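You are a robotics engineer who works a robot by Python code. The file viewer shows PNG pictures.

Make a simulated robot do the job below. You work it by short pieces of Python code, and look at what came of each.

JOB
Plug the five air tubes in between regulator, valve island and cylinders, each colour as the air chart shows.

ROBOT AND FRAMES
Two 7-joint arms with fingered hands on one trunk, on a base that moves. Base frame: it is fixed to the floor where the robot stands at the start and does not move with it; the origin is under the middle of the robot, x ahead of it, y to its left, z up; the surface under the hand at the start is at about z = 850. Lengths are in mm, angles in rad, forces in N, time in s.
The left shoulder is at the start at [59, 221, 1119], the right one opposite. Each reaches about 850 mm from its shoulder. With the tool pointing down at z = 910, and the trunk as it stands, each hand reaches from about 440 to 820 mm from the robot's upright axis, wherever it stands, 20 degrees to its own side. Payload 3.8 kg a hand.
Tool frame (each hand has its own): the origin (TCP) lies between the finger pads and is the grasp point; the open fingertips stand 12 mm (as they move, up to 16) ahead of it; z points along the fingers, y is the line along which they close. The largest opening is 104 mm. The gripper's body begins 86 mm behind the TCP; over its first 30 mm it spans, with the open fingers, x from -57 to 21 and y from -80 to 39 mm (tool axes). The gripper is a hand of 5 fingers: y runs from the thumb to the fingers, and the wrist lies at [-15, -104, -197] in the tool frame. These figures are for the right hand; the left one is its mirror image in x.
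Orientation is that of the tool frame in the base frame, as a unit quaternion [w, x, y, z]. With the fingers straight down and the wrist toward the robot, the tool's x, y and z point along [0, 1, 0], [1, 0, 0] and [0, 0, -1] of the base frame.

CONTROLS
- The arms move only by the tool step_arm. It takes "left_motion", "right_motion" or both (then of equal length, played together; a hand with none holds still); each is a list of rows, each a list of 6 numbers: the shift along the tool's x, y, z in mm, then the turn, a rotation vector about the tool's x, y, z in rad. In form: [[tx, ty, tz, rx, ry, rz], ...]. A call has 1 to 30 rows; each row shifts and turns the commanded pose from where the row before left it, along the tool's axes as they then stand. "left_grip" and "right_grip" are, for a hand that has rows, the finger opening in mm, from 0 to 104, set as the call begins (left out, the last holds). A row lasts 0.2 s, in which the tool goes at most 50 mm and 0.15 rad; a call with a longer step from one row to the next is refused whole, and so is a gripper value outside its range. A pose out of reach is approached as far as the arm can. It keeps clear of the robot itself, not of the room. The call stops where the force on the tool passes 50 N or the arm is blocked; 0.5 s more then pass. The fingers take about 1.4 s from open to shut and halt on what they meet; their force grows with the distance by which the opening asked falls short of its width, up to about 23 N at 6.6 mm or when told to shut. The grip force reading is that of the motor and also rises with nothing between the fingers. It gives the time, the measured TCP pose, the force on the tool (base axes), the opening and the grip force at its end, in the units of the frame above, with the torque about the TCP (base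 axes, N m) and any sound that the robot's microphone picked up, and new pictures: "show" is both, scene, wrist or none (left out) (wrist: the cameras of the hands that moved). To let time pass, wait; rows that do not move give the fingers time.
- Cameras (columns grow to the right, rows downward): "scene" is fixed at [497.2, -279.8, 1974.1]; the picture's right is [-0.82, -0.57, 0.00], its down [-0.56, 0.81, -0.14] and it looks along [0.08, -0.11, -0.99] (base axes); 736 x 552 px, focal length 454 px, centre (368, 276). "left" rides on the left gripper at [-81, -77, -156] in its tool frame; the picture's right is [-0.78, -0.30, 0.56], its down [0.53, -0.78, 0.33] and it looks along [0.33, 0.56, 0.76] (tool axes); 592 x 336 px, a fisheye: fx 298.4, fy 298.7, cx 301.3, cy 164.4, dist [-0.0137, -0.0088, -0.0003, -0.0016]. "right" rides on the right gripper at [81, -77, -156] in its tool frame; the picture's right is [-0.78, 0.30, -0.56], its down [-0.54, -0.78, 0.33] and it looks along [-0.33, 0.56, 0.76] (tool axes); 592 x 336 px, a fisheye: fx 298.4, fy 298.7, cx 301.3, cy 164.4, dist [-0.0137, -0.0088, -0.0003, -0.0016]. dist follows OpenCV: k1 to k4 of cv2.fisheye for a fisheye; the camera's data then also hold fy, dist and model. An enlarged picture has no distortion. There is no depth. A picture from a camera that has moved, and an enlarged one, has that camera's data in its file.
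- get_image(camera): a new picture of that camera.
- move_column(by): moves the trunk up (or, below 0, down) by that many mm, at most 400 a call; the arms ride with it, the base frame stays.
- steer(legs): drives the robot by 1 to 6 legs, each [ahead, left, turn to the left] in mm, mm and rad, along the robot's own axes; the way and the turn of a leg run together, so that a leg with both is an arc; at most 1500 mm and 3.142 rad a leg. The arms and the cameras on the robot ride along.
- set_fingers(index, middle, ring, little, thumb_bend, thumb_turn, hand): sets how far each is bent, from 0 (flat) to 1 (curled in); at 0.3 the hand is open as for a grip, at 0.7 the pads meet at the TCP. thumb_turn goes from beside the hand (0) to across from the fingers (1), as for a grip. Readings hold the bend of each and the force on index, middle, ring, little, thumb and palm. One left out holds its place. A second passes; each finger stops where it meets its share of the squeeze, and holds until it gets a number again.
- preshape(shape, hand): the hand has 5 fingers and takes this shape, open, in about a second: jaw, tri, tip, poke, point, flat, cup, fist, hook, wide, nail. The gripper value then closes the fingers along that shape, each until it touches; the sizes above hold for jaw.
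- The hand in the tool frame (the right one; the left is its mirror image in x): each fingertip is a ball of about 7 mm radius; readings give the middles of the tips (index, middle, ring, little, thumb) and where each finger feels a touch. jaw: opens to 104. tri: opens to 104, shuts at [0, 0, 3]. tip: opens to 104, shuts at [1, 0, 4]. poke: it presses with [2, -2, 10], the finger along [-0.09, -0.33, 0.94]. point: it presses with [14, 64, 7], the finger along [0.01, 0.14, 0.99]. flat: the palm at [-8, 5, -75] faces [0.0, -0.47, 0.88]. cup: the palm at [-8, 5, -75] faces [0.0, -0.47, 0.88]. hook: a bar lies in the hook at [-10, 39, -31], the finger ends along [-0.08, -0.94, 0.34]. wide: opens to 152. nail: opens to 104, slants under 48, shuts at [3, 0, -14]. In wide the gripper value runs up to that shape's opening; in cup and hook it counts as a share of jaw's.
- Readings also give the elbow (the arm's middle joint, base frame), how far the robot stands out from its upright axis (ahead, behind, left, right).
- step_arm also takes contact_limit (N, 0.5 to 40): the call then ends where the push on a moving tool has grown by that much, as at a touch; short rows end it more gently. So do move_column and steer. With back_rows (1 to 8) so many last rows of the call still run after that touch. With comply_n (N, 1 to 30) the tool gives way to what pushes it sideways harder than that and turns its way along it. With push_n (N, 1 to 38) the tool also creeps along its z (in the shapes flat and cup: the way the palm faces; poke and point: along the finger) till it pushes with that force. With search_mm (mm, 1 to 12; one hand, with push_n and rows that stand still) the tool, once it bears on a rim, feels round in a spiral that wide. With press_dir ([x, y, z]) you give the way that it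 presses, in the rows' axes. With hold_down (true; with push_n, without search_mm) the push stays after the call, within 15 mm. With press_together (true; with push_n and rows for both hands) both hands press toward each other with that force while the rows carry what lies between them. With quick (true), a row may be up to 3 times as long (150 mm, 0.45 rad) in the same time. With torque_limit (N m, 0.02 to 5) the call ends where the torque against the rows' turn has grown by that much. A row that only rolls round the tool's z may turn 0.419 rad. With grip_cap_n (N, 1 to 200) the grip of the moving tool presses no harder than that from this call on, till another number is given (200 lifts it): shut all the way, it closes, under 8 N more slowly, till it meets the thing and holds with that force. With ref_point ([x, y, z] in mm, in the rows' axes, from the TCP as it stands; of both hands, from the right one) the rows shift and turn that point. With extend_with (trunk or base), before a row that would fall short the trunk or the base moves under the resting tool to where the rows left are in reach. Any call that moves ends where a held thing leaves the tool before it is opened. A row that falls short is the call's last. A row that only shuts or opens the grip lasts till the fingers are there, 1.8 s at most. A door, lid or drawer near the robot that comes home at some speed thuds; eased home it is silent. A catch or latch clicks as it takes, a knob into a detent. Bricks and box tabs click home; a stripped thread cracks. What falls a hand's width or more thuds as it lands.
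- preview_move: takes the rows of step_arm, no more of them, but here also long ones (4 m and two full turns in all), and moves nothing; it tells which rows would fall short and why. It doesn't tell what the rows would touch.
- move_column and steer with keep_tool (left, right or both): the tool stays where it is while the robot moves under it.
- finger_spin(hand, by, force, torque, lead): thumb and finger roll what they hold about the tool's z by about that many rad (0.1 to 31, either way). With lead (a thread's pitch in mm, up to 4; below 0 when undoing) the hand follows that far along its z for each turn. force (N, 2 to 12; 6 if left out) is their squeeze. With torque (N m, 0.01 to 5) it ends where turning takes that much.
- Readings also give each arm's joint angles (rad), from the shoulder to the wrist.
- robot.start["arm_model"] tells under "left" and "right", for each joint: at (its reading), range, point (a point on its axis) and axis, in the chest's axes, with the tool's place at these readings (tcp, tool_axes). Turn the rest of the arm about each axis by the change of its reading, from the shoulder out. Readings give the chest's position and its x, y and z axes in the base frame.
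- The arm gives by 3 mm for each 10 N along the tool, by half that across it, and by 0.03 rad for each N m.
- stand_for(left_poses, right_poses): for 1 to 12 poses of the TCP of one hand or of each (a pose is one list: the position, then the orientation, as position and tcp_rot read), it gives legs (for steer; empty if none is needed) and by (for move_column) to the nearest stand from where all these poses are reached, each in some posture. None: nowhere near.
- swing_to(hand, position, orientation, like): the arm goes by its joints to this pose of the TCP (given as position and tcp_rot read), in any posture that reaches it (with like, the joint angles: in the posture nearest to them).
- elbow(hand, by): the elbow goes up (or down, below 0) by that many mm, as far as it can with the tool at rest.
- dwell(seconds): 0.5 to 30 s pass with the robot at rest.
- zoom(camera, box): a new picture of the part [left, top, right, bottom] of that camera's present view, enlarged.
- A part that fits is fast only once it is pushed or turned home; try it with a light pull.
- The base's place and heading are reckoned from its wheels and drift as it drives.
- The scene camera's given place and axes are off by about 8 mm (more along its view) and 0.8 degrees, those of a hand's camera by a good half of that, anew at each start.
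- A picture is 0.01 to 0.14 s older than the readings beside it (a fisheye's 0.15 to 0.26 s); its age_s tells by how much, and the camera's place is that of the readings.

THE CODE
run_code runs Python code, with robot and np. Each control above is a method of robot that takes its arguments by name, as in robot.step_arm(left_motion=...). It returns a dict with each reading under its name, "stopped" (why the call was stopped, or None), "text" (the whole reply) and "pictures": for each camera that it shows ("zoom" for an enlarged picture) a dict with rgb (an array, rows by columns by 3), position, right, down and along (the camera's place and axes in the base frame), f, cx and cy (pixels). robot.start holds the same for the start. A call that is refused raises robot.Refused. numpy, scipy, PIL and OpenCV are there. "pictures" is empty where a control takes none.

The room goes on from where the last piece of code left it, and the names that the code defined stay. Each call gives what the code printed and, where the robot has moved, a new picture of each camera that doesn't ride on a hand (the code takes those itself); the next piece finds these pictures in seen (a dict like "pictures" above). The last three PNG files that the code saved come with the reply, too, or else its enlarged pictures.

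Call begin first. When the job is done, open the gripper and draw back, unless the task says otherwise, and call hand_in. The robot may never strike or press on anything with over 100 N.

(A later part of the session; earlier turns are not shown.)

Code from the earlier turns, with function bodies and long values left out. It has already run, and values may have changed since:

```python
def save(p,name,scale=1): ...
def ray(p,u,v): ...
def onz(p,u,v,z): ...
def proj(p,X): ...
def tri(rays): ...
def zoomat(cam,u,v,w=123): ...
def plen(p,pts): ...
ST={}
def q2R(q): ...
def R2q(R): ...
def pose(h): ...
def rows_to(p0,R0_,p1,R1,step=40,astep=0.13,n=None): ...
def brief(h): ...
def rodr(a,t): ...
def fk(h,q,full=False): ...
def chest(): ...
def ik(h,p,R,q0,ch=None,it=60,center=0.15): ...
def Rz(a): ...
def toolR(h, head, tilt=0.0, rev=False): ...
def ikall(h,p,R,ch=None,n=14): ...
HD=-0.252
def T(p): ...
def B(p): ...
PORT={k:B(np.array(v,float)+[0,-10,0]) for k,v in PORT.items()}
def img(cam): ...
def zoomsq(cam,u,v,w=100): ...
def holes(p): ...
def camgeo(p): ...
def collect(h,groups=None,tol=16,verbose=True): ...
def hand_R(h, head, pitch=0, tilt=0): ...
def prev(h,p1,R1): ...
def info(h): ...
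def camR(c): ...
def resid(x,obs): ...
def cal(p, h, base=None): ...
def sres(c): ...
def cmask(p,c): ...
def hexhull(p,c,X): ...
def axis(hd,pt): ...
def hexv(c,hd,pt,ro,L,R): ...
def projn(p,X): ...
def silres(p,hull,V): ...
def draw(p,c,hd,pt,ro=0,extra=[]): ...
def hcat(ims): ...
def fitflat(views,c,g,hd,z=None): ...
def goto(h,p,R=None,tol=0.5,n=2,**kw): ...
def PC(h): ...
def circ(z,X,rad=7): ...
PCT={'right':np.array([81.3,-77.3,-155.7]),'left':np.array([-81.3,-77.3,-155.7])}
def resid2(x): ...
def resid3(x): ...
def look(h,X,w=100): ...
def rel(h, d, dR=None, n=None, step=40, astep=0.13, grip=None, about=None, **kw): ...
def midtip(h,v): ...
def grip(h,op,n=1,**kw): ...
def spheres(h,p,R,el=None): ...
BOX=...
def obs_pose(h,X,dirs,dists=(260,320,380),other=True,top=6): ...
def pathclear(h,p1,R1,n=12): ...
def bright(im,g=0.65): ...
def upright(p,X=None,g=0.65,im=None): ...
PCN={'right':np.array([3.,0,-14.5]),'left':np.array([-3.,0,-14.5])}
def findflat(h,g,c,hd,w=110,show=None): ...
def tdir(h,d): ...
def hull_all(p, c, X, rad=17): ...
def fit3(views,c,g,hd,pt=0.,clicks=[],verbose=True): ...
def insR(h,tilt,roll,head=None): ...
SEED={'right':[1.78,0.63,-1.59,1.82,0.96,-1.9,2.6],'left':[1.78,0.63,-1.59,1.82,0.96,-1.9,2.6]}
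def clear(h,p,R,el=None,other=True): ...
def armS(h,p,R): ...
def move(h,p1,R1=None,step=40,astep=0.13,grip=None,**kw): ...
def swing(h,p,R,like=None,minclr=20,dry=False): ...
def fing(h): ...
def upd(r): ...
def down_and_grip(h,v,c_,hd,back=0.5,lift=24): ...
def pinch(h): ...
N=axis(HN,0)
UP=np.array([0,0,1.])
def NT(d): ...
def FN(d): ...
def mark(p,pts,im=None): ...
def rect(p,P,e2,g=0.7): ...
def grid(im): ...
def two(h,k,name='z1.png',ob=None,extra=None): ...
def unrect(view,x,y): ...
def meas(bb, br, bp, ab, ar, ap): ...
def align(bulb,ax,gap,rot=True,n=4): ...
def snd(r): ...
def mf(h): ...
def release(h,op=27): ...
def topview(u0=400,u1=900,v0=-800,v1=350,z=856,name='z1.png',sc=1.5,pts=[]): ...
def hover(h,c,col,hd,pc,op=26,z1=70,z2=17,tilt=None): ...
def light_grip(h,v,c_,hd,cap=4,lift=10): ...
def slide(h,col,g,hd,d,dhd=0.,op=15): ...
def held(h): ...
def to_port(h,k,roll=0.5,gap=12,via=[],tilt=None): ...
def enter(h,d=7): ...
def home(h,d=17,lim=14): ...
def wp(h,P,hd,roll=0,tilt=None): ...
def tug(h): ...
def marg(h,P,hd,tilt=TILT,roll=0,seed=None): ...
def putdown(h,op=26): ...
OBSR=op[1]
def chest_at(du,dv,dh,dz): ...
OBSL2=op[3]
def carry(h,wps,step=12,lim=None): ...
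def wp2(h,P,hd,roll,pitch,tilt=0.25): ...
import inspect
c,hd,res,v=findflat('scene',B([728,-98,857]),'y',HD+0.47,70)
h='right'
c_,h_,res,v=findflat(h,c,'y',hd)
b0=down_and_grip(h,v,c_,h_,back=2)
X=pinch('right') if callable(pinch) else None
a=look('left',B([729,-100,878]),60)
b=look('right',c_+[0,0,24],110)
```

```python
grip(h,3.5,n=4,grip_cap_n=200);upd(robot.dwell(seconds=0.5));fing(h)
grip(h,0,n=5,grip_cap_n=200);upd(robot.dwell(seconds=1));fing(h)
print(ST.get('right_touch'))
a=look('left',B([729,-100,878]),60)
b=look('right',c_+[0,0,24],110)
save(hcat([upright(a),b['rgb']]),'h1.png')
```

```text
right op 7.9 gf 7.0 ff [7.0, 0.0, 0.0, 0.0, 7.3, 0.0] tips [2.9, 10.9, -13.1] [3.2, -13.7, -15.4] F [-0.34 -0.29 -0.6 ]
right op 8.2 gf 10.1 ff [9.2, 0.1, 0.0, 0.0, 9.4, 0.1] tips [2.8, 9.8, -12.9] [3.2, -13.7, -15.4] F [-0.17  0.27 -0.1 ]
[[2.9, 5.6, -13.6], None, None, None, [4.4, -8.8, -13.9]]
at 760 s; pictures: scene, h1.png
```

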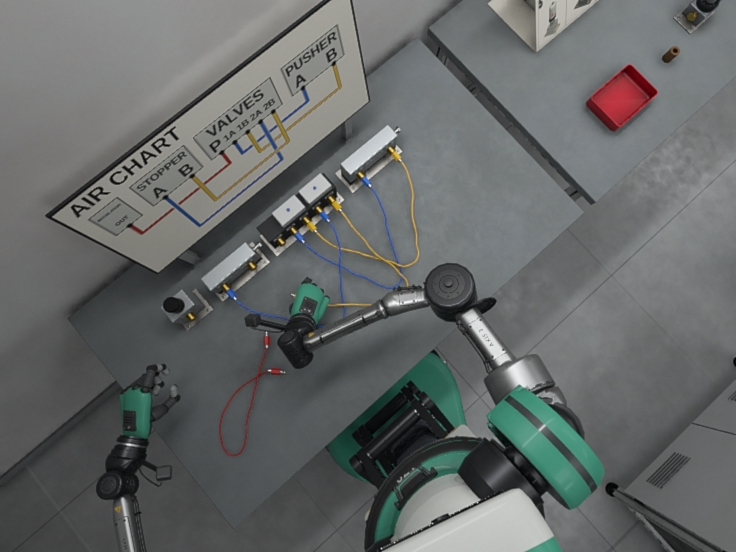

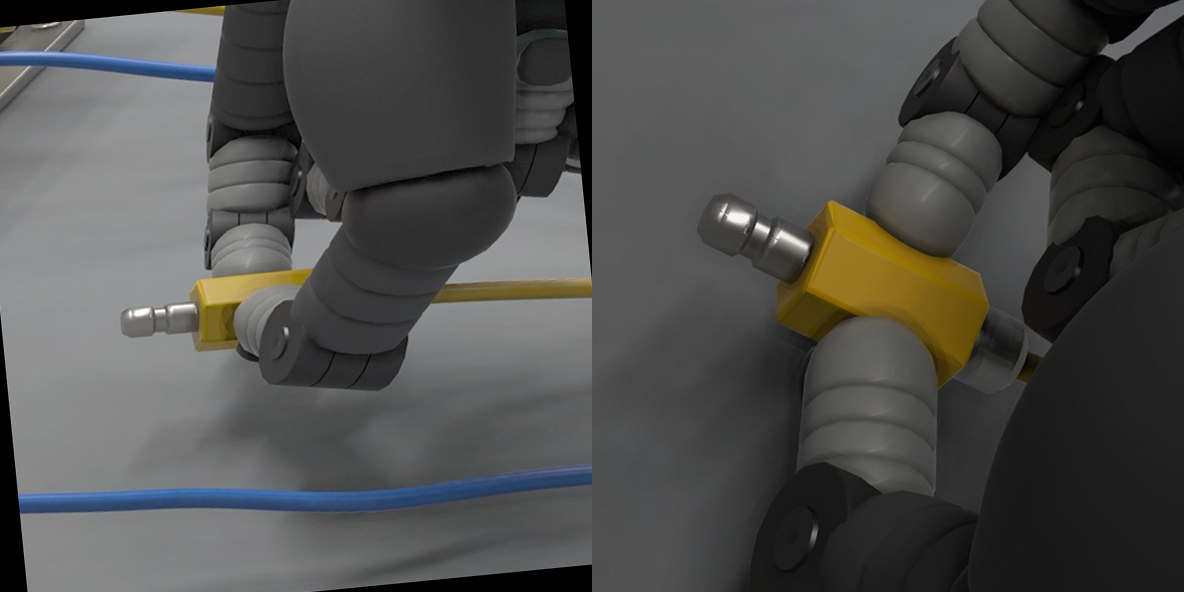

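```python
r=rel(h,[0,0,-12],n=3)
r=rel(h,[0,0,-12],n=10,contact_limit=2.5);upd(robot.dwell(seconds=0.5));fing(h)
grip(h,25,n=5);upd(robot.dwell(seconds=0.5));fing(h)
rel(h,[0,0,16],n=4);upd(robot.dwell(seconds=0.5));info(h)
c_,h_,res,v=findflat(h,c,'y',hd);print('mid-plug',T(midtip(h,v)-c_),'dhd %.3f'%(h_-hd))
a=look('left',B([722,-85,865]),80)
save(hcat([upright(a),v['ov']]),'h1.png')
```

```text
STOPPED stopped in row 9 (right hand): the force on the tool changed by as much as was asked; the commanded pose now lies on the row's line, as far along as the tool got
right op 8.5 gf 10.3 ff [10.5, 0.1, 0.1, 0.0, 11.5, 0.1] tips [3.3, 9.8, -13.4] [2.6, -12.6, -14.3] F [0.  0.  1.6]
right op 24.5 gf 0.1 ff [0.0, 0.0, 0.1, 0.1, 0.0, 0.0] tips [1.8, 19.8, -14.4] [2.6, -19.5, -14.8] F [ 0.32 -0.43  0.6 ]
right T [ 729.6 -102.1  860.4] F [ 0.17  0.15 -0.5 ] op 24.5 gf 0.0 q [ 1.24  0.31 -1.6   1.55  0.59 -1.75  2.47] el [ 507.31 -336.43 1111.6 ] 
right plug [ 731.48 -101.38  857.  ] hd 0.590 roll 0.03 res 0.34
mid-plug [-2.96 -0.26 18.39] dhd 0.134
at 768 s; pictures: scene, h1.png
```

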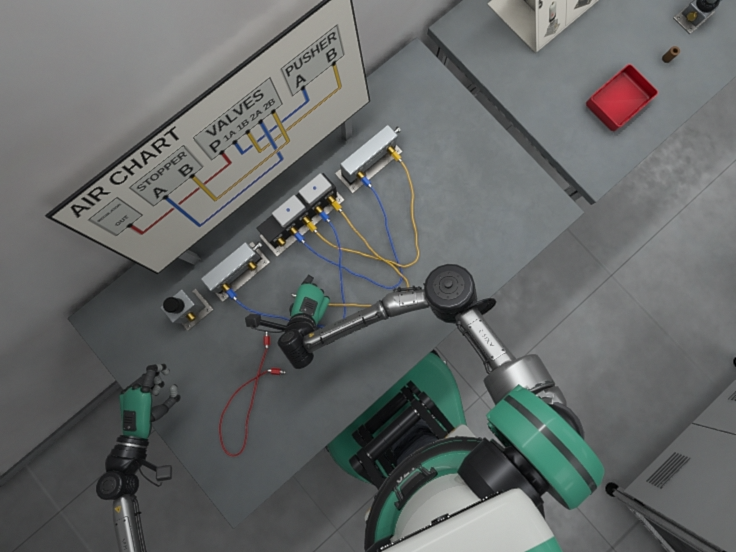

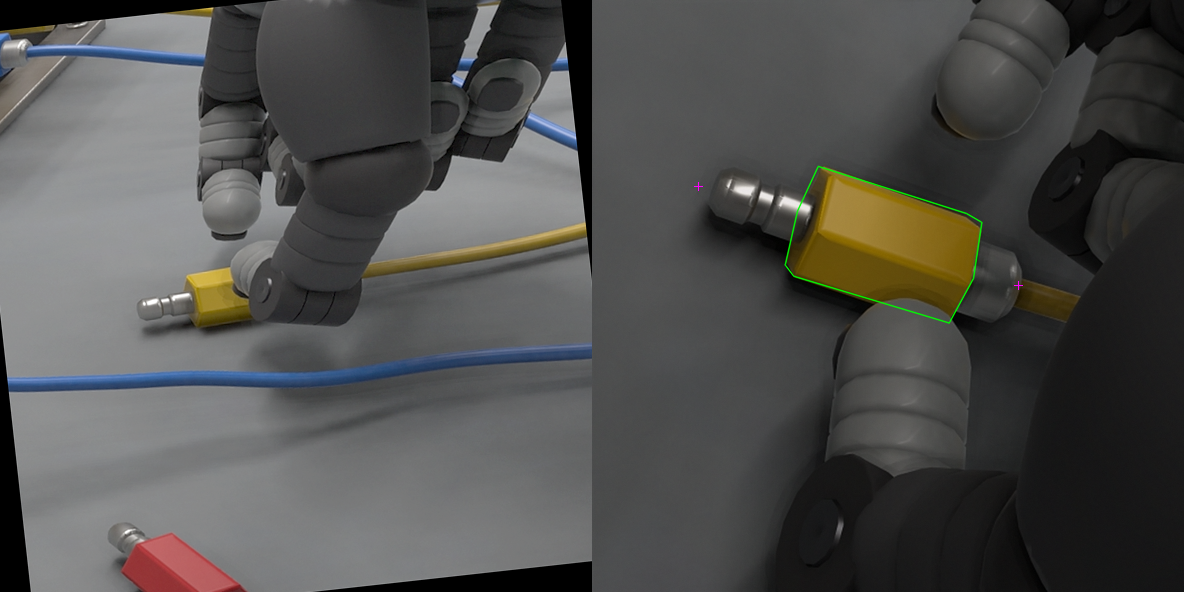

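```python
hd2=hd+0.10
R=toolR(h,hd2,0.25);p=c_-R@PCN[h]
print(prev(h,p+[0,0,17],R)['text'][:200]); print(prev(h,p,R)['text'][:200])
move(h,p+[0,0,17],R);upd(robot.dwell(seconds=0.5));info(h)
c_,h_,res,v=findflat(h,c_,'y',hd2);print('mid-plug',T(midtip(h,v)-c_),'dhd %.3f'%(h_-hd2))
if res<0.7:
    b0=down_and_grip(h,v,c_,h_,back=2)
    a=look('left',B([729,-100,878]),60)
    b=look('right',c_+[0,0,24],110)
    save(hcat([upright(a),b0['rgb'],b['rgb']]),'h1.png')
```

```text
every row is in reach
right fingertips at the last pose, as now bent (base frame): [[688.0, -299.0, 874.0], [664.0, -282.0, 904.0], [646.0, -284.0, 908.0], [634.0, -287.0, 912.0], [676.0, -261.0, 875.
every row is in reach
right fingertips at the last pose, as now bent (base frame): [[688.0, -299.0, 857.0], [664.0, -282.0, 887.0], [646.0, -284.0, 890.0], [634.0, -287.0, 895.0], [676.0, -261.0, 858.
right T [ 731.8  -101.02  860.6 ] F [ 0.22 -0.05  0.2 ] op 24.5 gf 0.0 q [ 1.24  0.35 -1.61  1.58  0.57 -1.69  2.4 ] el [ 503.94 -344.22 1112.  ] 
right plug [ 731.36 -102.39  857.  ] hd 0.544 roll 0.18 res 0.32
mid-plug [-0.64  1.21 17.91] dhd -0.011
STOPPED stopped in row 8 (right hand): the force on the tool changed by as much as was asked; the commanded pose now lies on the row's line, as far along as the tool got
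right op 24.5 gf 0.0 ff [0.0, 0.0, 0.0, 0.0, 1.6, 0.0] tips [1.8, 19.8, -14.4] [2.6, -19.5, -14.8] F [-0.12  0.07  1.2 ]
 touch [None, None, None, None, [-2.3, -23.3, -6.4]] z 843.1
right op 11.2 gf 5.0 ff [6.2, 0.0, 0.0, 0.1, 7.7, 0.1] tips [2.9, 12.4, -14.1] [3.5, -13.9, -15.0] F [-1.36  0.48  2.4 ]
right op 7.3 gf 10.4 ff [8.8, 0.1, 0.0, 0.1, 8.9, 0.0] tips [5.1, 9.5, -12.8] [3.5, -13.9, -15.0] F [-0.36 -0.61  0.1 ]
 touch [[4.8, 6.6, -13.7], None, None, None, [3.7, -8.6, -13.6]]
at 778 s; pictures: scene, h1.png
```

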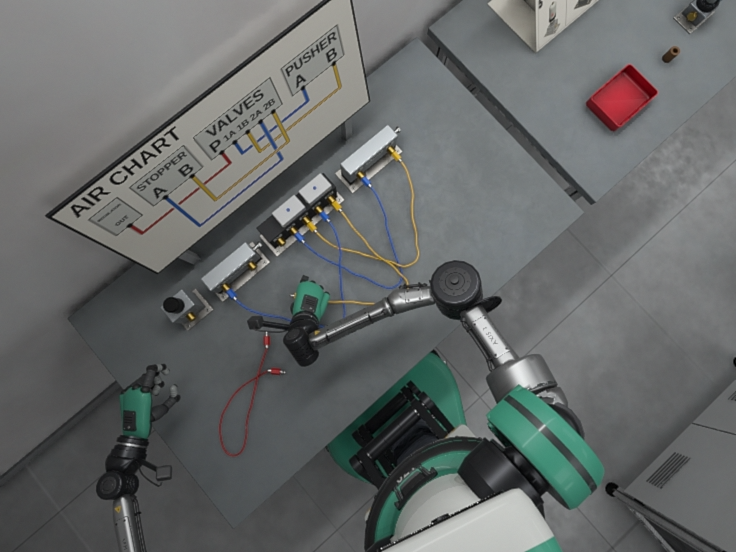

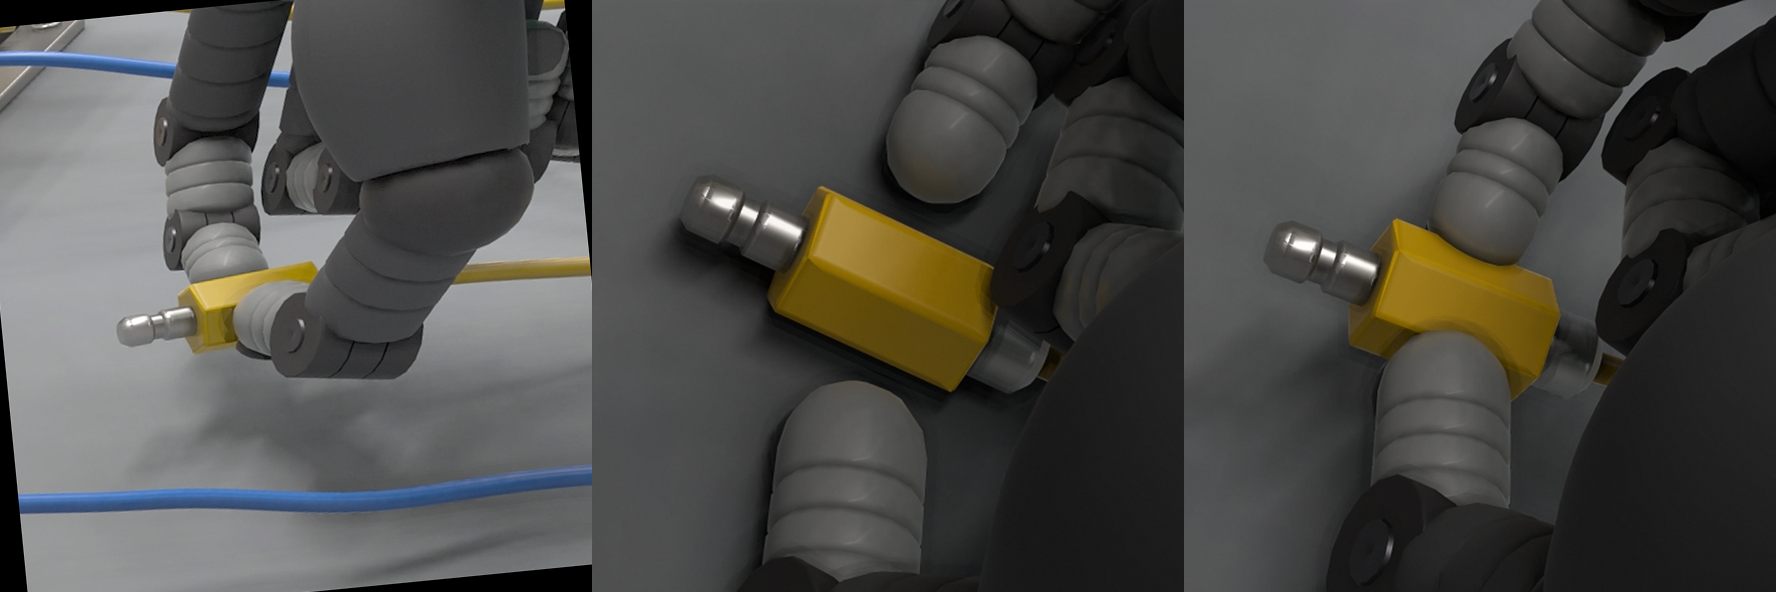

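```python
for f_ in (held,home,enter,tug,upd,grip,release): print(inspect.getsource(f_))
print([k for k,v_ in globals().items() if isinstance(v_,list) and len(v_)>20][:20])
r=robot.dwell(seconds=0.5);print(r['text'][:1800])
```

```text
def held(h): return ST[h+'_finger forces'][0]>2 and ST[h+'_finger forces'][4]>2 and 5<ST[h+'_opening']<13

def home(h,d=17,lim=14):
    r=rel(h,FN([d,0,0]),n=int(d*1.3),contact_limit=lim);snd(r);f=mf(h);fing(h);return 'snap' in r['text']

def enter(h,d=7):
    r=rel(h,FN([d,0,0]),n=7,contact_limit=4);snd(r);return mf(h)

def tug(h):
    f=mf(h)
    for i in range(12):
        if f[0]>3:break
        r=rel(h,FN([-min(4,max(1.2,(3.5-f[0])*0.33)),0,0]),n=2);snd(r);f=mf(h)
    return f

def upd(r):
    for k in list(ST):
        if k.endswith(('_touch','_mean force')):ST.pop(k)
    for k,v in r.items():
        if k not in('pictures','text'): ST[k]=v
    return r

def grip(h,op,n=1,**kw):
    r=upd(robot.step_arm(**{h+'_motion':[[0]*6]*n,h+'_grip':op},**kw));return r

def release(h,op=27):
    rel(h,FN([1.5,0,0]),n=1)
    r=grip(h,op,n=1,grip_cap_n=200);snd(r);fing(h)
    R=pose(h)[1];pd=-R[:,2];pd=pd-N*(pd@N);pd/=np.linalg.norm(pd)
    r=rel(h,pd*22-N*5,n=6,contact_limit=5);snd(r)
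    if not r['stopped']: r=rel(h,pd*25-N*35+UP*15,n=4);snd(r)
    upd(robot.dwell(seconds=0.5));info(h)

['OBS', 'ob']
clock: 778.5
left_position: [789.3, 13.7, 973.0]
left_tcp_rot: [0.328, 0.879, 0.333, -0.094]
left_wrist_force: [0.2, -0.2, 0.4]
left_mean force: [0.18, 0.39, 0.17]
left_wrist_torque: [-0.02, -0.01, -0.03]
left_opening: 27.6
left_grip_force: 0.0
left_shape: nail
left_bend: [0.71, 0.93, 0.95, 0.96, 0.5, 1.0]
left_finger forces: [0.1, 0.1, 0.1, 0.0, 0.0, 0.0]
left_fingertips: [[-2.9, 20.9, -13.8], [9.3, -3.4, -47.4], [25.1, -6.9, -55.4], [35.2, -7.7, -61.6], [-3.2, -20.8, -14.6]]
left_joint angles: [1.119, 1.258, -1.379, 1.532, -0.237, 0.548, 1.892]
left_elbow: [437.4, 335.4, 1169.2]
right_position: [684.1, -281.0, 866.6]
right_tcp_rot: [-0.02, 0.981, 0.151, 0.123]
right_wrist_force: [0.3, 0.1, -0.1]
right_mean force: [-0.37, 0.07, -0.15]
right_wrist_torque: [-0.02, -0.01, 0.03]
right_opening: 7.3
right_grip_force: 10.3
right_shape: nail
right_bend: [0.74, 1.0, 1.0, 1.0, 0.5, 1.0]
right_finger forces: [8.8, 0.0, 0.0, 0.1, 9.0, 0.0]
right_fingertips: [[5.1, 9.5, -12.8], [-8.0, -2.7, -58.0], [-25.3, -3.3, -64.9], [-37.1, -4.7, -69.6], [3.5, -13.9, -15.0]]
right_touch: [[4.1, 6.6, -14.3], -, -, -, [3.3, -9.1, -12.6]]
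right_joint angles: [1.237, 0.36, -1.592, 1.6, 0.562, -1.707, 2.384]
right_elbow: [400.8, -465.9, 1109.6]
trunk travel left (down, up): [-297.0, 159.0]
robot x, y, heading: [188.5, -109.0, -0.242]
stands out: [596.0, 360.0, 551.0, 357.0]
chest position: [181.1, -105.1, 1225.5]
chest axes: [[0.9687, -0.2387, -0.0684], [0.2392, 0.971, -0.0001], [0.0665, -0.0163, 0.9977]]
at 779 s; pictures: scene
```

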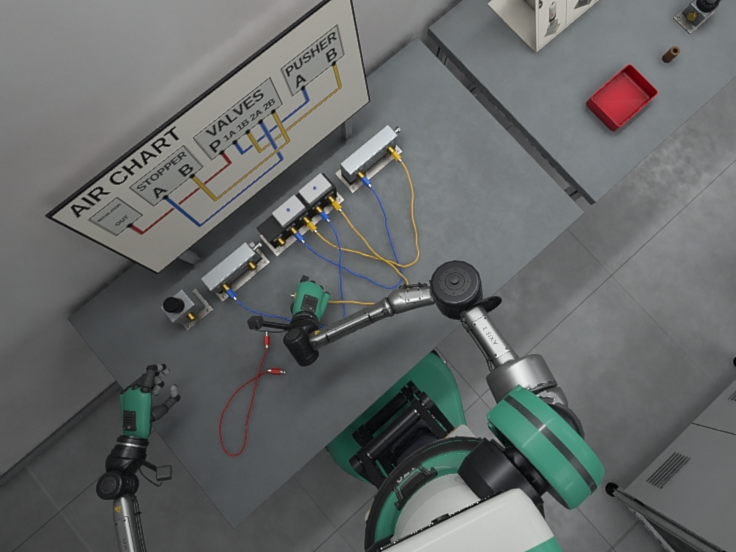

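```python
ok=to_port(h,'SB',roll=0.55,tilt=0.3,via=[wp(h,[735,-98,915],0.45,0.15,0.27),wp(h,[765,-78,918],0.2,0.45,0.3)])
print(ok)
two(h,'SB')
```

```text
right T [813.13 -57.16 888.7 ] F [0.14 0.66 0.8 ] op 7.3 gf 9.9 q [ 1.2   0.19 -1.25  1.15  0.82 -1.53  2.63] el [ 513.83 -304.81 1106.4 ] 
right op 7.3 gf 9.9 ff [9.3, 0.1, 0.1, 0.0, 9.1, 0.0] tips [2.9, 9.8, -12.7] [4.4, -14.1, -15.0] F [0.14 0.66 0.8 ]
True
at 783 s; pictures: scene, z1.png
```

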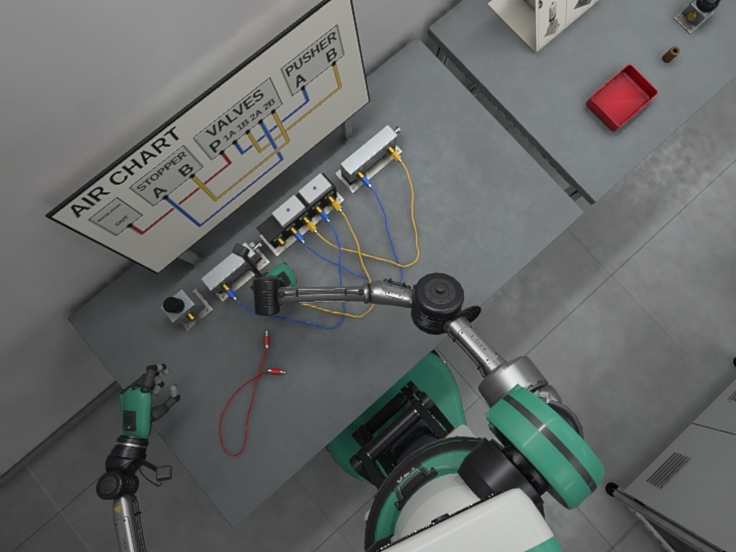

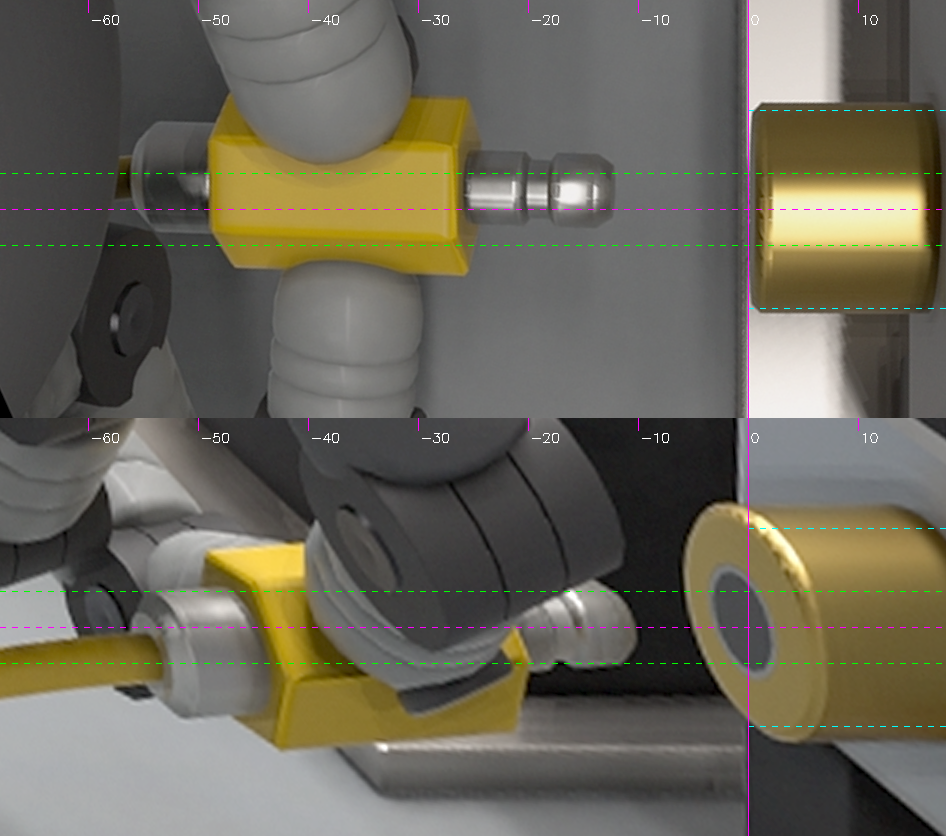

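```python
bulb,ax=meas((583,190),(165,177),(752,208),(594,624),(195,653),(745,622))
align(bulb,ax,3)
two(h,'SB')
```

```text
bulb [-15.1    1.69   0.81] miss 0.26 axis [99.8  -3.63  5.11]
at 785 s; pictures: scene, z1.png
```

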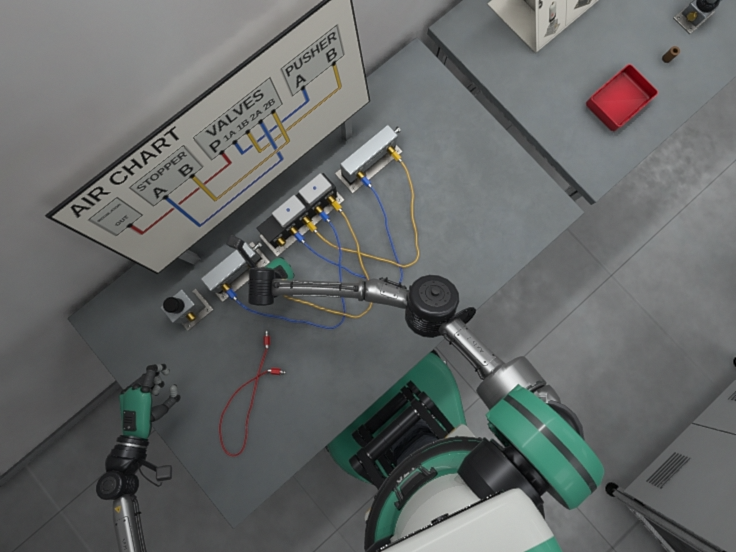

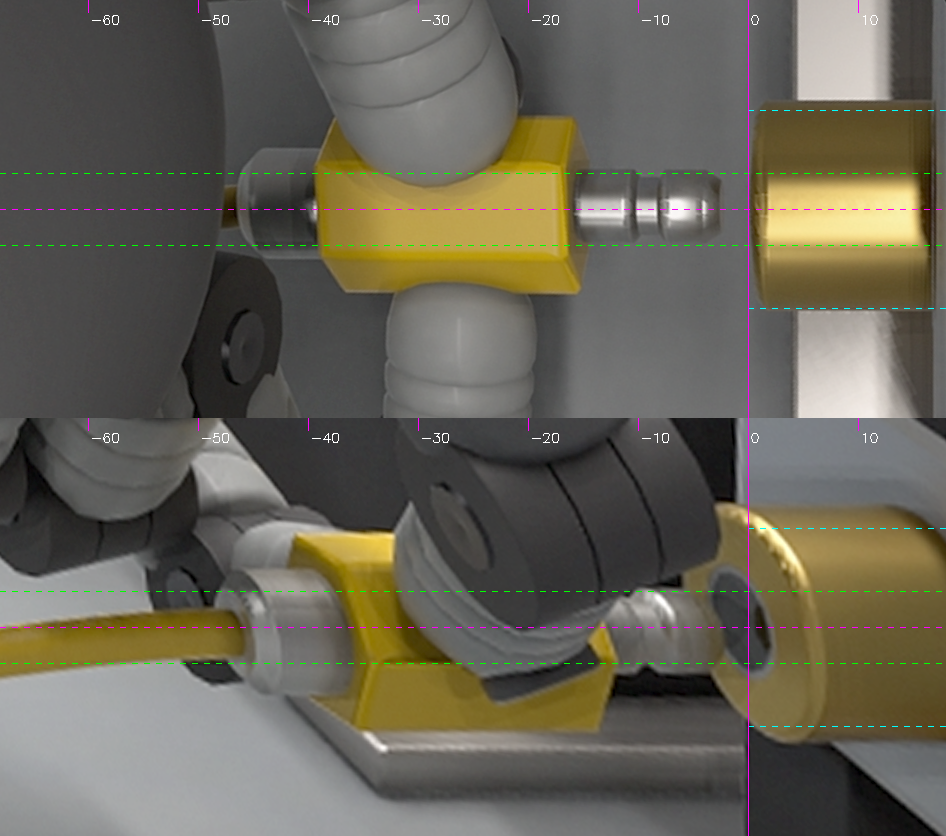

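```python
rel(h,FN([0.5,0,0.8]),n=1)
f=enter(h,6.5)
two(h,'SB','z1.png')
if np.linalg.norm(f)<4:
    home(h,lim=17); two(h,'SB','z2.png')
```

```text
force [-1.5  -0.06 -0.64] pos [-20.51  -3.5    2.05]
SOUND ['heard: snap']
force [-15.54  -1.18  -1.77] pos [-8.53 -2.3   1.27]
right op 6.9 gf 22.8 ff [20.9, 0.1, 0.0, 0.0, 21.9, 0.0] tips [4.4, 10.2, -12.9] [2.4, -12.6, -15.7] F [-15.64  -1.03  -1.9 ]
at 793 s; pictures: scene, z1.png, z2.png
```

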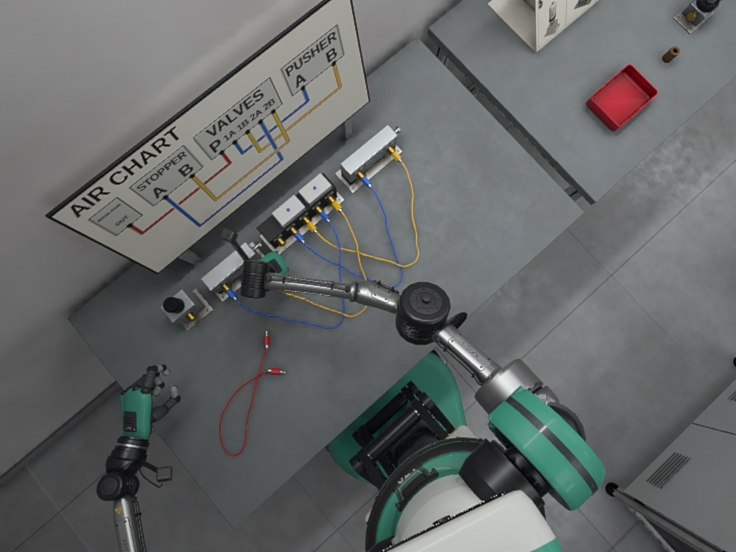

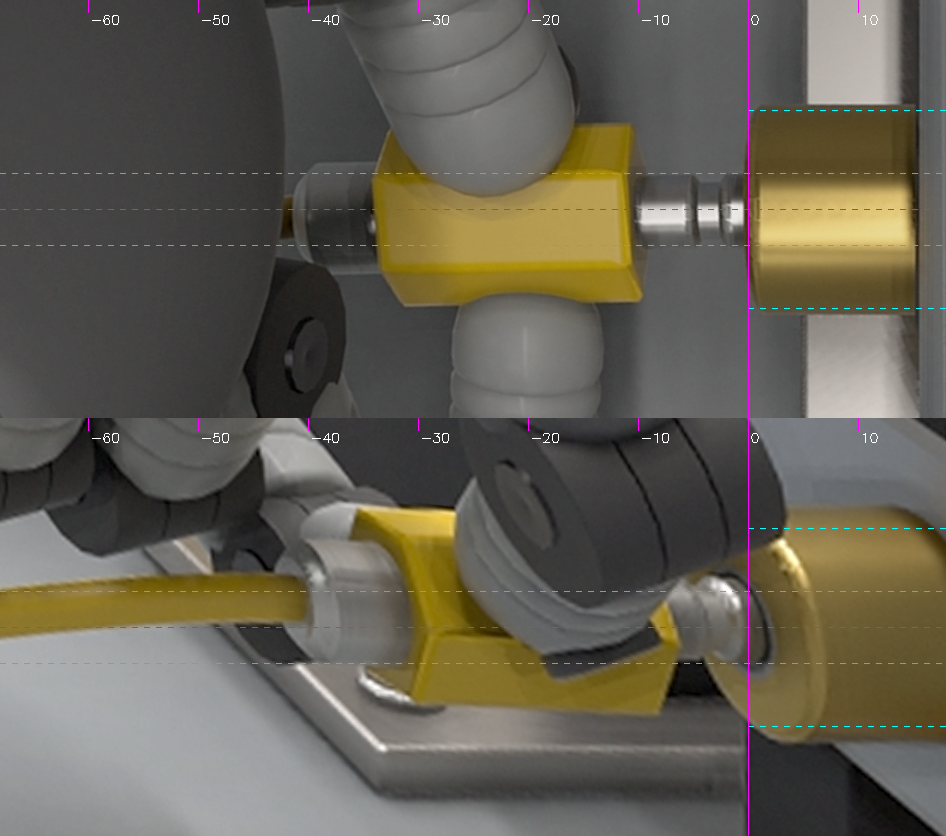

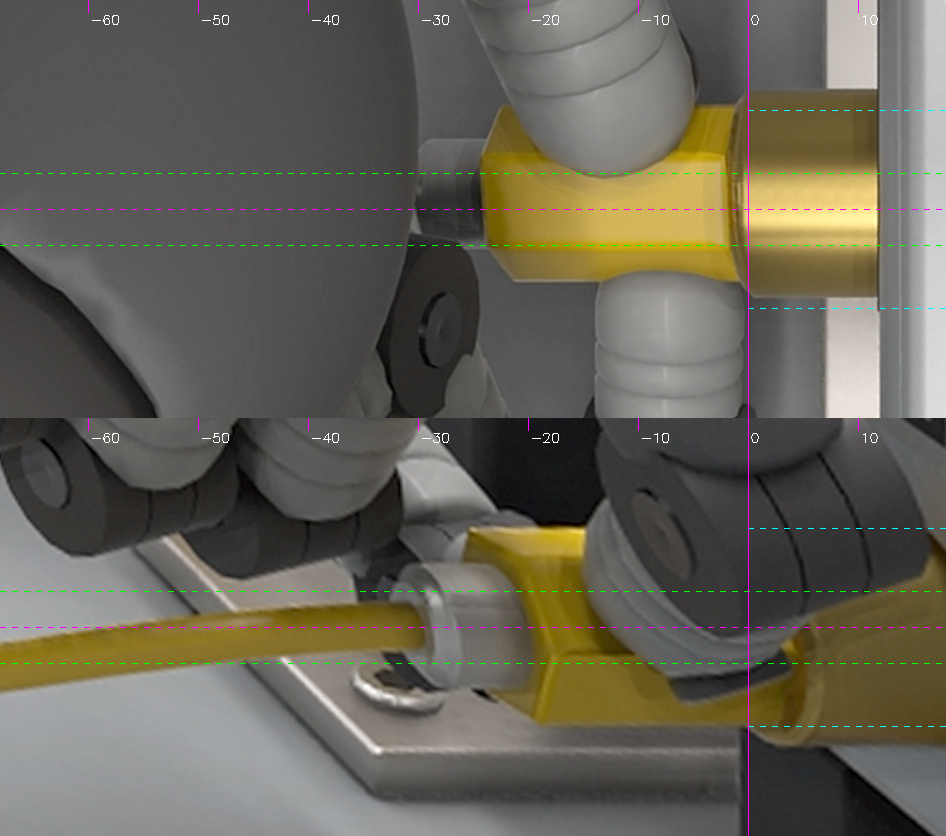

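```python
f=tug(h)
two(h,'SB','z1.png')
if f[0]>3:
    release(h)
    p,R=pose(h)
    rel(h,UP*50,n=3)
    move('right',B([700,-560,1030]),hand_R('right',-0.2,0.1))
    _=topview(420,920,-600,320,sc=1.1,name='t1.png')
```

```text
force [-16.17  -0.67  -2.33] pos [-8.63 -2.32  1.17]
force [-8.39 -1.16 -1.98] pos [-8.97 -2.23 -0.25]
force [-0.49  1.16 -1.9 ] pos [-11.48  -2.32   0.57]
force [ 0.87  1.47 -1.09] pos [-11.99  -0.7   -0.53]
force [ 2.49  1.09 -1.33] pos [-12.21  -0.65  -0.53]
force [ 4.96  2.46 -1.04] pos [-11.41  -2.33  -1.05]
right op 27.5 gf 0.2 ff [0.0, 0.0, 0.1, 0.0, 0.0, 0.1] tips [2.1, 21.3, -13.8] [1.5, -21.9, -15.2] F [-0.53  0.07 -0.6 ]
right T [796.48 -85.51 944.5 ] F [-0.32  0.02  0.7 ] op 27.4 gf 0.1 q [ 1.25  0.3  -1.18  1.31  0.92 -1.68  2.58] el [ 510.15 -336.22 1121.2 ] 
SHORT by 4.8 mm 0.01 rad chest axes: [[0.9686, -0.2387, -0.0699], [0.2392, 0.971, 0.0], [0.0678, -0.0167, 0.9976]]
at 810 s; pictures: scene, z1.png, t1.png
```

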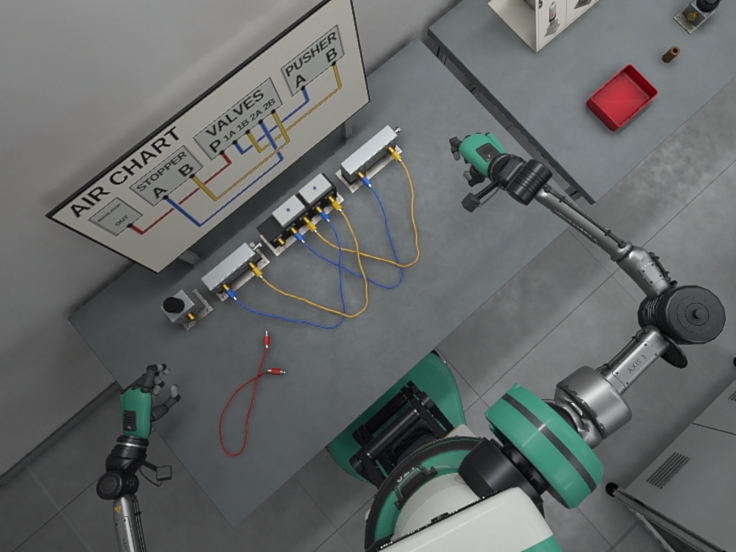

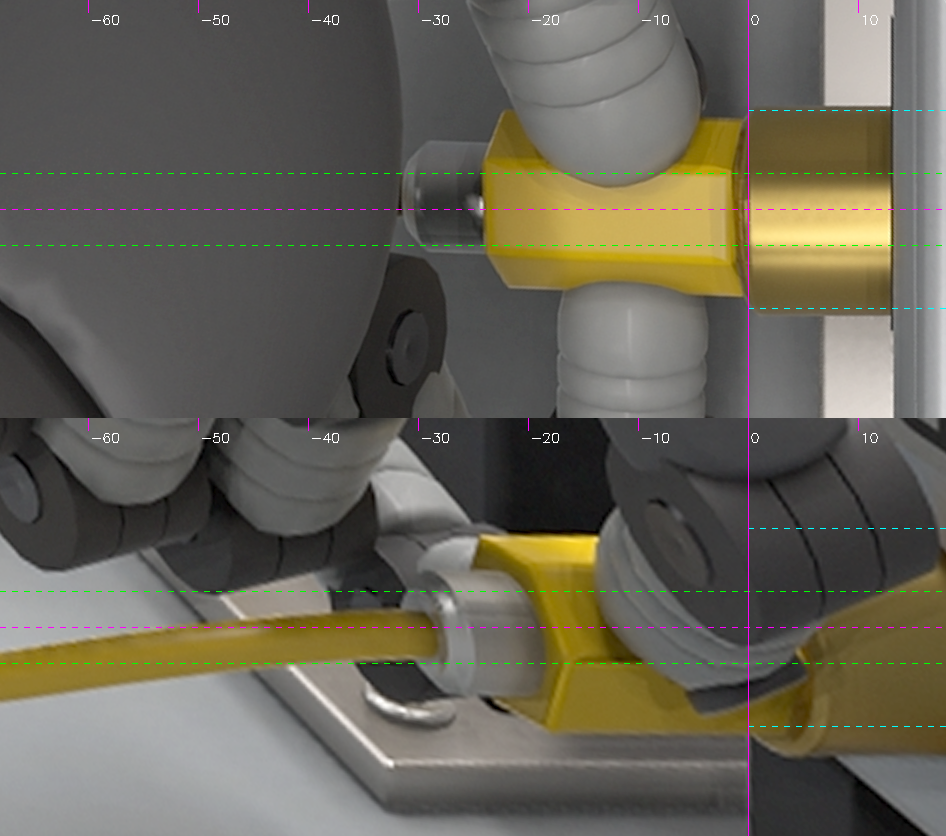

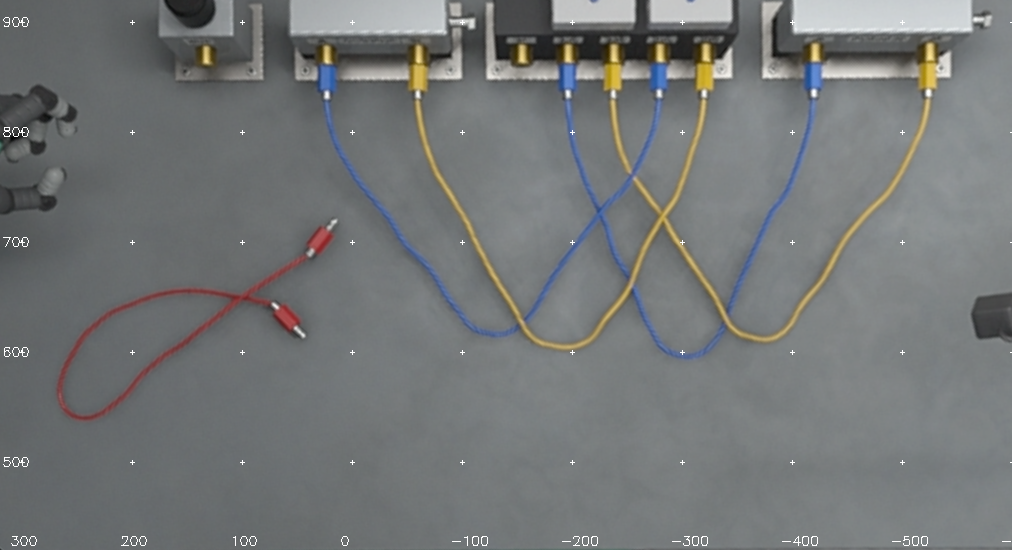

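```python
print(SEED)
for nm,P,hd_,rolls in (('r2',[703,29,857],-0.65,(0,)),('P',[830,-154,900],0,(0.5,0.7,0.8)),('OUT',[830,121,900],0,(0.3,0.5))):
    for roll in rolls:
        print(nm,roll,[round(float(marg('left',P,hd_,t,roll)),2) for t in (0.15,0.25,0.35,0.45)])
for roll in (0,0.2,0.4):
    print('P right',roll,[round(float(marg('right',[830,-154,900],0,t,roll)),2) for t in (0.15,0.25,0.35,0.45)])
```

```text
{'right': [1.5, 0.8, -1.5, 1.6, 1.2, -1.5, 2.0], 'left': [1.78, 0.63, -1.59, 1.82, 0.96, -1.9, 2.6]}
r2 0 [0.33, 0.35, 0.39, 0.44]
P 0.5 [-0.56, -0.36, -0.29, 0.09]
P 0.7 [-0.05, 0.17, 0.23, 0.25]
P 0.8 [0.16, 0.27, 0.3, 0.27]
OUT 0.3 [0.46, 0.47, 0.47, 0.43]
OUT 0.5 [0.56, 0.58, 0.51, 0.43]
P right 0 [0.29, 0.28, 0.27, 0.25]
P right 0.2 [0.37, 0.36, 0.35, 0.33]
P right 0.4 [0.47, 0.47, 0.42, 0.37]
at 810 s; pictures: none, as the robot has not moved
```

```python
print(BOX)
print('OBSR',OBSR)
swing('left',B([700,200,1060]),hand_R('left',0,0.2),like=[1.7,1.5,-1.4,2.0,1.2,-1.2,0.7],dry=True)
p,R=pose('left');print(T(p))
```

```text
[([600, -2000, 0], [2000, 2000, 850]), ([400, -2000, 700], [2000, 2000, 850]), ([835, -560, 850], [960, 60, 966]), ([860, 95, 850], [910, 150, 976]), ([955, -700, 850], [1000, 300, 1600]), ([0, -230, 700], [355, 110, 1500])]
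OBSR (array([ 578.46, -634.87,  959.19]), array([[-0.82,  0.37,  0.44],
       [ 0.48,  0.86,  0.16],
       [-0.32,  0.34, -0.88]]))
ik [ 1.43  1.36 -1.32  2.25  0.88 -1.12  1.01] err 0.0 mg 0.27 el [ 324.79  446.08 1210.88] clear [ 81.  74.  69.  72.  80.  88.  96. 100. 105. 110. 114. 119. 128. 142. 156.]
not moved
[761.13 209.81 973.5 ]
at 810 s; pictures: none, as the robot has not moved
```

```python
swing('left',B([700,200,1060]),hand_R('left',0,0.2),like=[1.7,1.5,-1.4,2.0,1.2,-1.2,0.7])
h='left'
c,hd,res,v=findflat('scene',B([703,29,857]),'r',HD-0.65,60)
R=toolR(h,hd,0.25);p=c-R@PCN[h]
print(prev(h,p+[0,0,70],R)['text'][:300])
print(ik(h,p,R,ST['left_joint angles']))
Rp=insR(h,0.35,0.7);pp_=PORT['P']-N*30-Rp@PCN[h]
print(ik(h,pp_,Rp,SEED['left']))
save(v['ov'],'h1.png')
```

```text
ik [ 1.43  1.36 -1.32  2.25  0.88 -1.12  1.01] err 0.0 mg 0.27 el [ 324.79  446.08 1210.88] clear [ 81.  74.  69.  72.  80.  88.  96. 100. 105. 110. 114. 119. 128. 142. 156.]
left T [ 699.9   200.14 1058.9 ] F [0.19 0.05 0.3 ] op 27.6 gf 0.0 q [ 1.4   1.36 -1.29  2.25  0.87 -1.11  1.02] el [ 322.13  448.17 1211.8 ] 
scene plug [701.01  29.26 857.  ] hd -0.667 roll -0.15 res 0.12
every row is in reach
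left fingertips at the last pose, as now bent (base frame): [[703.0, -134.0, 927.0], [671.0, -133.0, 957.0], [658.0, -121.0, 960.0], [650.0, -112.0, 964.0], [669.0, -159.0, 928.0]]
(array([ 0.82,  0.47, -1.23,  1.77,  0.17, -1.71,  2.06]), np.float64(1.559241262836963e-13), np.float64(0.29885810177803473), array([ 484.98,  159.42, 1032.64]))
(array([ 1.18, -0.15, -1.14,  0.79,  0.72, -1.37,  2.64]), np.float64(1.2108426047216273e-13), np.float64(0.24912571054692834), array([ 508.32,  -30.48, 1111.75]))
at 813 s; pictures: scene, h1.png
```

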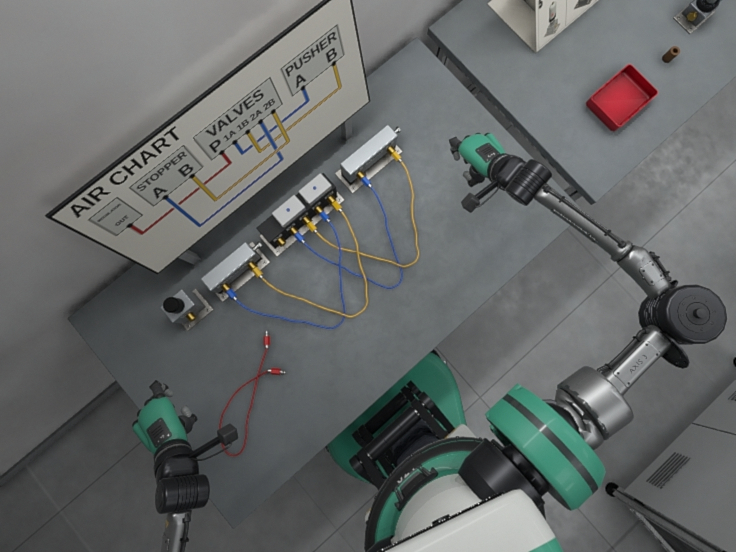

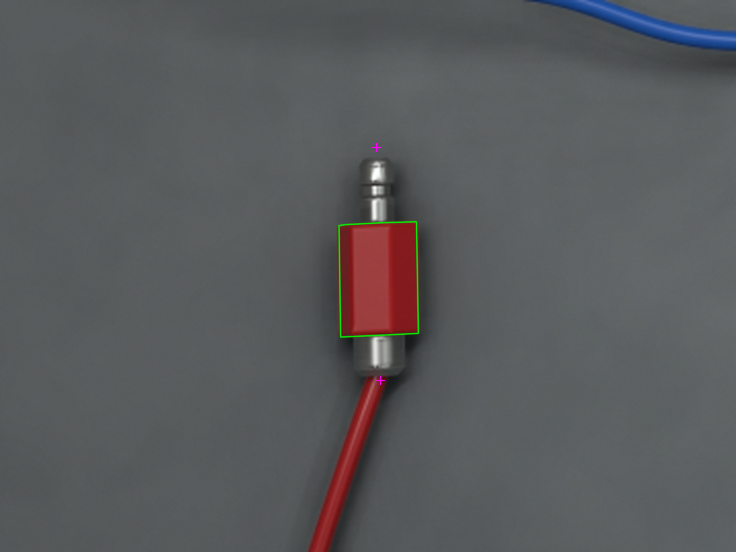

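```python
cam=OBSL2[0]+OBSL2[1]@PCT['left'];d=cam-PORT['2B'];print(NT(d),np.linalg.norm(d))
cam=OBSR[0]+OBSR[1]@PCT['right'];d=cam-PORT['P'];print(NT(d),np.linalg.norm(d))
q,e,mg,elP=ik('left',pp_,Rp,SEED['left'])
oth=[spheres('left',pp_,Rp,elP)]
print('OBSR',ik('right',*OBSR,ST['right_joint angles']),clear('right',*OBSR,None,oth))
outs=obs_pose('right',PORT['P']-N*15,[FN([-0.3,-1,0.36]),FN([-0.2,-1,0.36])],dists=(380,450,520),other=oth)
```

```text
[-227.23  592.73  184.04] 660.9349929597777
[-277.57 -406.47  144.59] 512.9948087141422
OBSR (array([ 0.64,  1.26, -0.63,  1.23,  2.39, -1.22, -1.89]), np.float64(5.511545500414473e-13), np.float64(0.4736005728535928), array([ 176.33, -611.82, 1149.47])) 83.61119465624529
T [ 846.52 -355.88 1080.92] z [ 0.74  0.61 -0.28] clr 75 mg 0.54 D 380 (122, 90) [ 1.08  0.8  -0.74  0.75 -0.55  1.47  0.48] el [ 441.38 -470.41 1129.86]
T [ 869.24 -369.88 1060.64] z [ 0.71  0.57 -0.41] clr 54 mg 0.41 D 380 (122, 90) [ 1.18  0.67 -0.68  0.47  2.46 -1.51 -2.47] el [ 470.25 -441.13 1139.9 ]
T [ 663.75 -351.22  976.11] z [-0.11  0.98  0.15] clr 60 mg 0.41 D 380 (122, 90) [ 0.78  1.12 -0.87  1.19  2.35 -1.6   1.35] el [ 356.68 -528.55 1126.83]
T [ 678.8  -472.28  993.19] z [-0.17  0.97  0.17] clr 68 mg 0.22 D 520 (202, 100) [ 0.87  1.01 -0.75  0.63  2.34 -1.79  0.68] el [ 383.9  -512.71 1122.97]
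T [ 646.3  -333.33  979.18] z [0.   0.99 0.17] clr 64 mg 0.39 D 380 (122, 90) [ 0.67  1.27 -0.87  1.42  2.47 -1.39  1.42] el [ 322.78 -547.84 1146.52]
T [ 654.09 -427.82  968.2 ] z [-0.22  0.97  0.06] clr 55 mg 0.30 D 450 (122, 90) [ 0.87  1.13 -0.94  0.95  2.31 -1.71  0.96] el [ 363.   -529.51 1137.31]
at 813 s; pictures: none, as the robot has not moved
```

```python
r=swing('right',*OBSR,like=[0.64,1.26,-0.63,1.23,2.39,-1.22,-1.89],minclr=40)
if r is not None:
    a=look('right',PORT['P']-N*24,100); save(upright(a),'h1.png')
```

```text
ik [ 0.42  1.01 -0.08  1.23  1.98 -1.42 -1.75] err 0.0 mg 0.59 el [ 327.95 -521.29 1087.51] clear [117. 110. 103.  96.  91.  86.  82.  79.  76.  76.  76.  78.  81.  83.  84.]
right T [ 718.65 -470.26  958.4 ] F [0.05 0.22 0.  ] op 27.4 gf 0.0 q [ 0.41  1.02 -0.08  1.24  1.99 -1.41 -1.74] el [ 324.95 -520.93 1087.  ]
at 816 s; pictures: scene, h1.png
```

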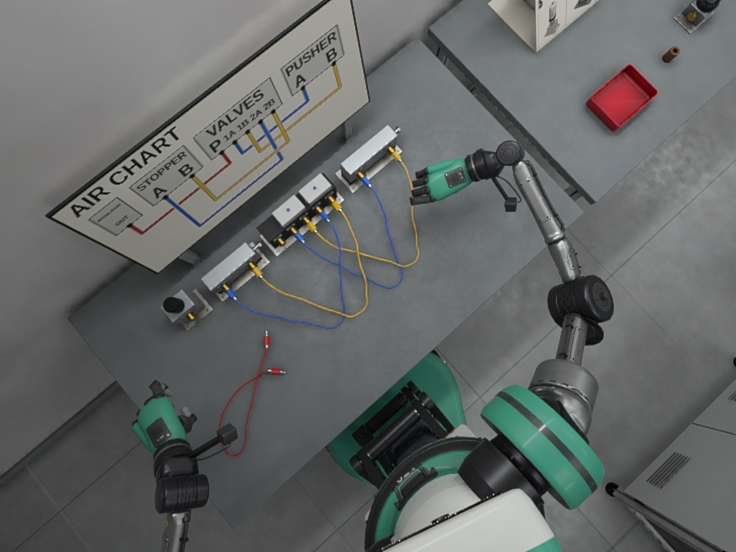

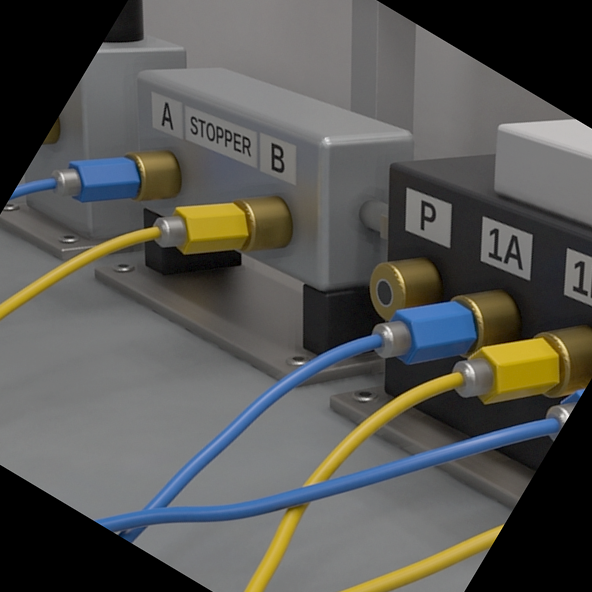

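```python
h='left'
move(h,B([690,90,1000]),toolR(h,hd,0.25))
c_,h_,res,v=hover(h,c,'r',hd,PCN[h],op=25,tilt=0.25)
a=look('right',c_,110)
save(hcat([upright(a),v['ov']]),'h1.png')
```

```text
left T [703.81  27.76 856.3 ] F [-0.76  0.53  0.  ] op 24.5 gf 0.0 q [ 1.1   0.53 -1.5   1.81  0.41 -1.68  2.25] el [ 469.53  287.56 1086.7 ] 
left plug [702.89  27.47 857.  ] hd -0.716 roll -0.04 res 0.35
mid-plug [-0.14  0.13 14.19] dhd -0.049
at 822 s; pictures: scene, h1.png
```

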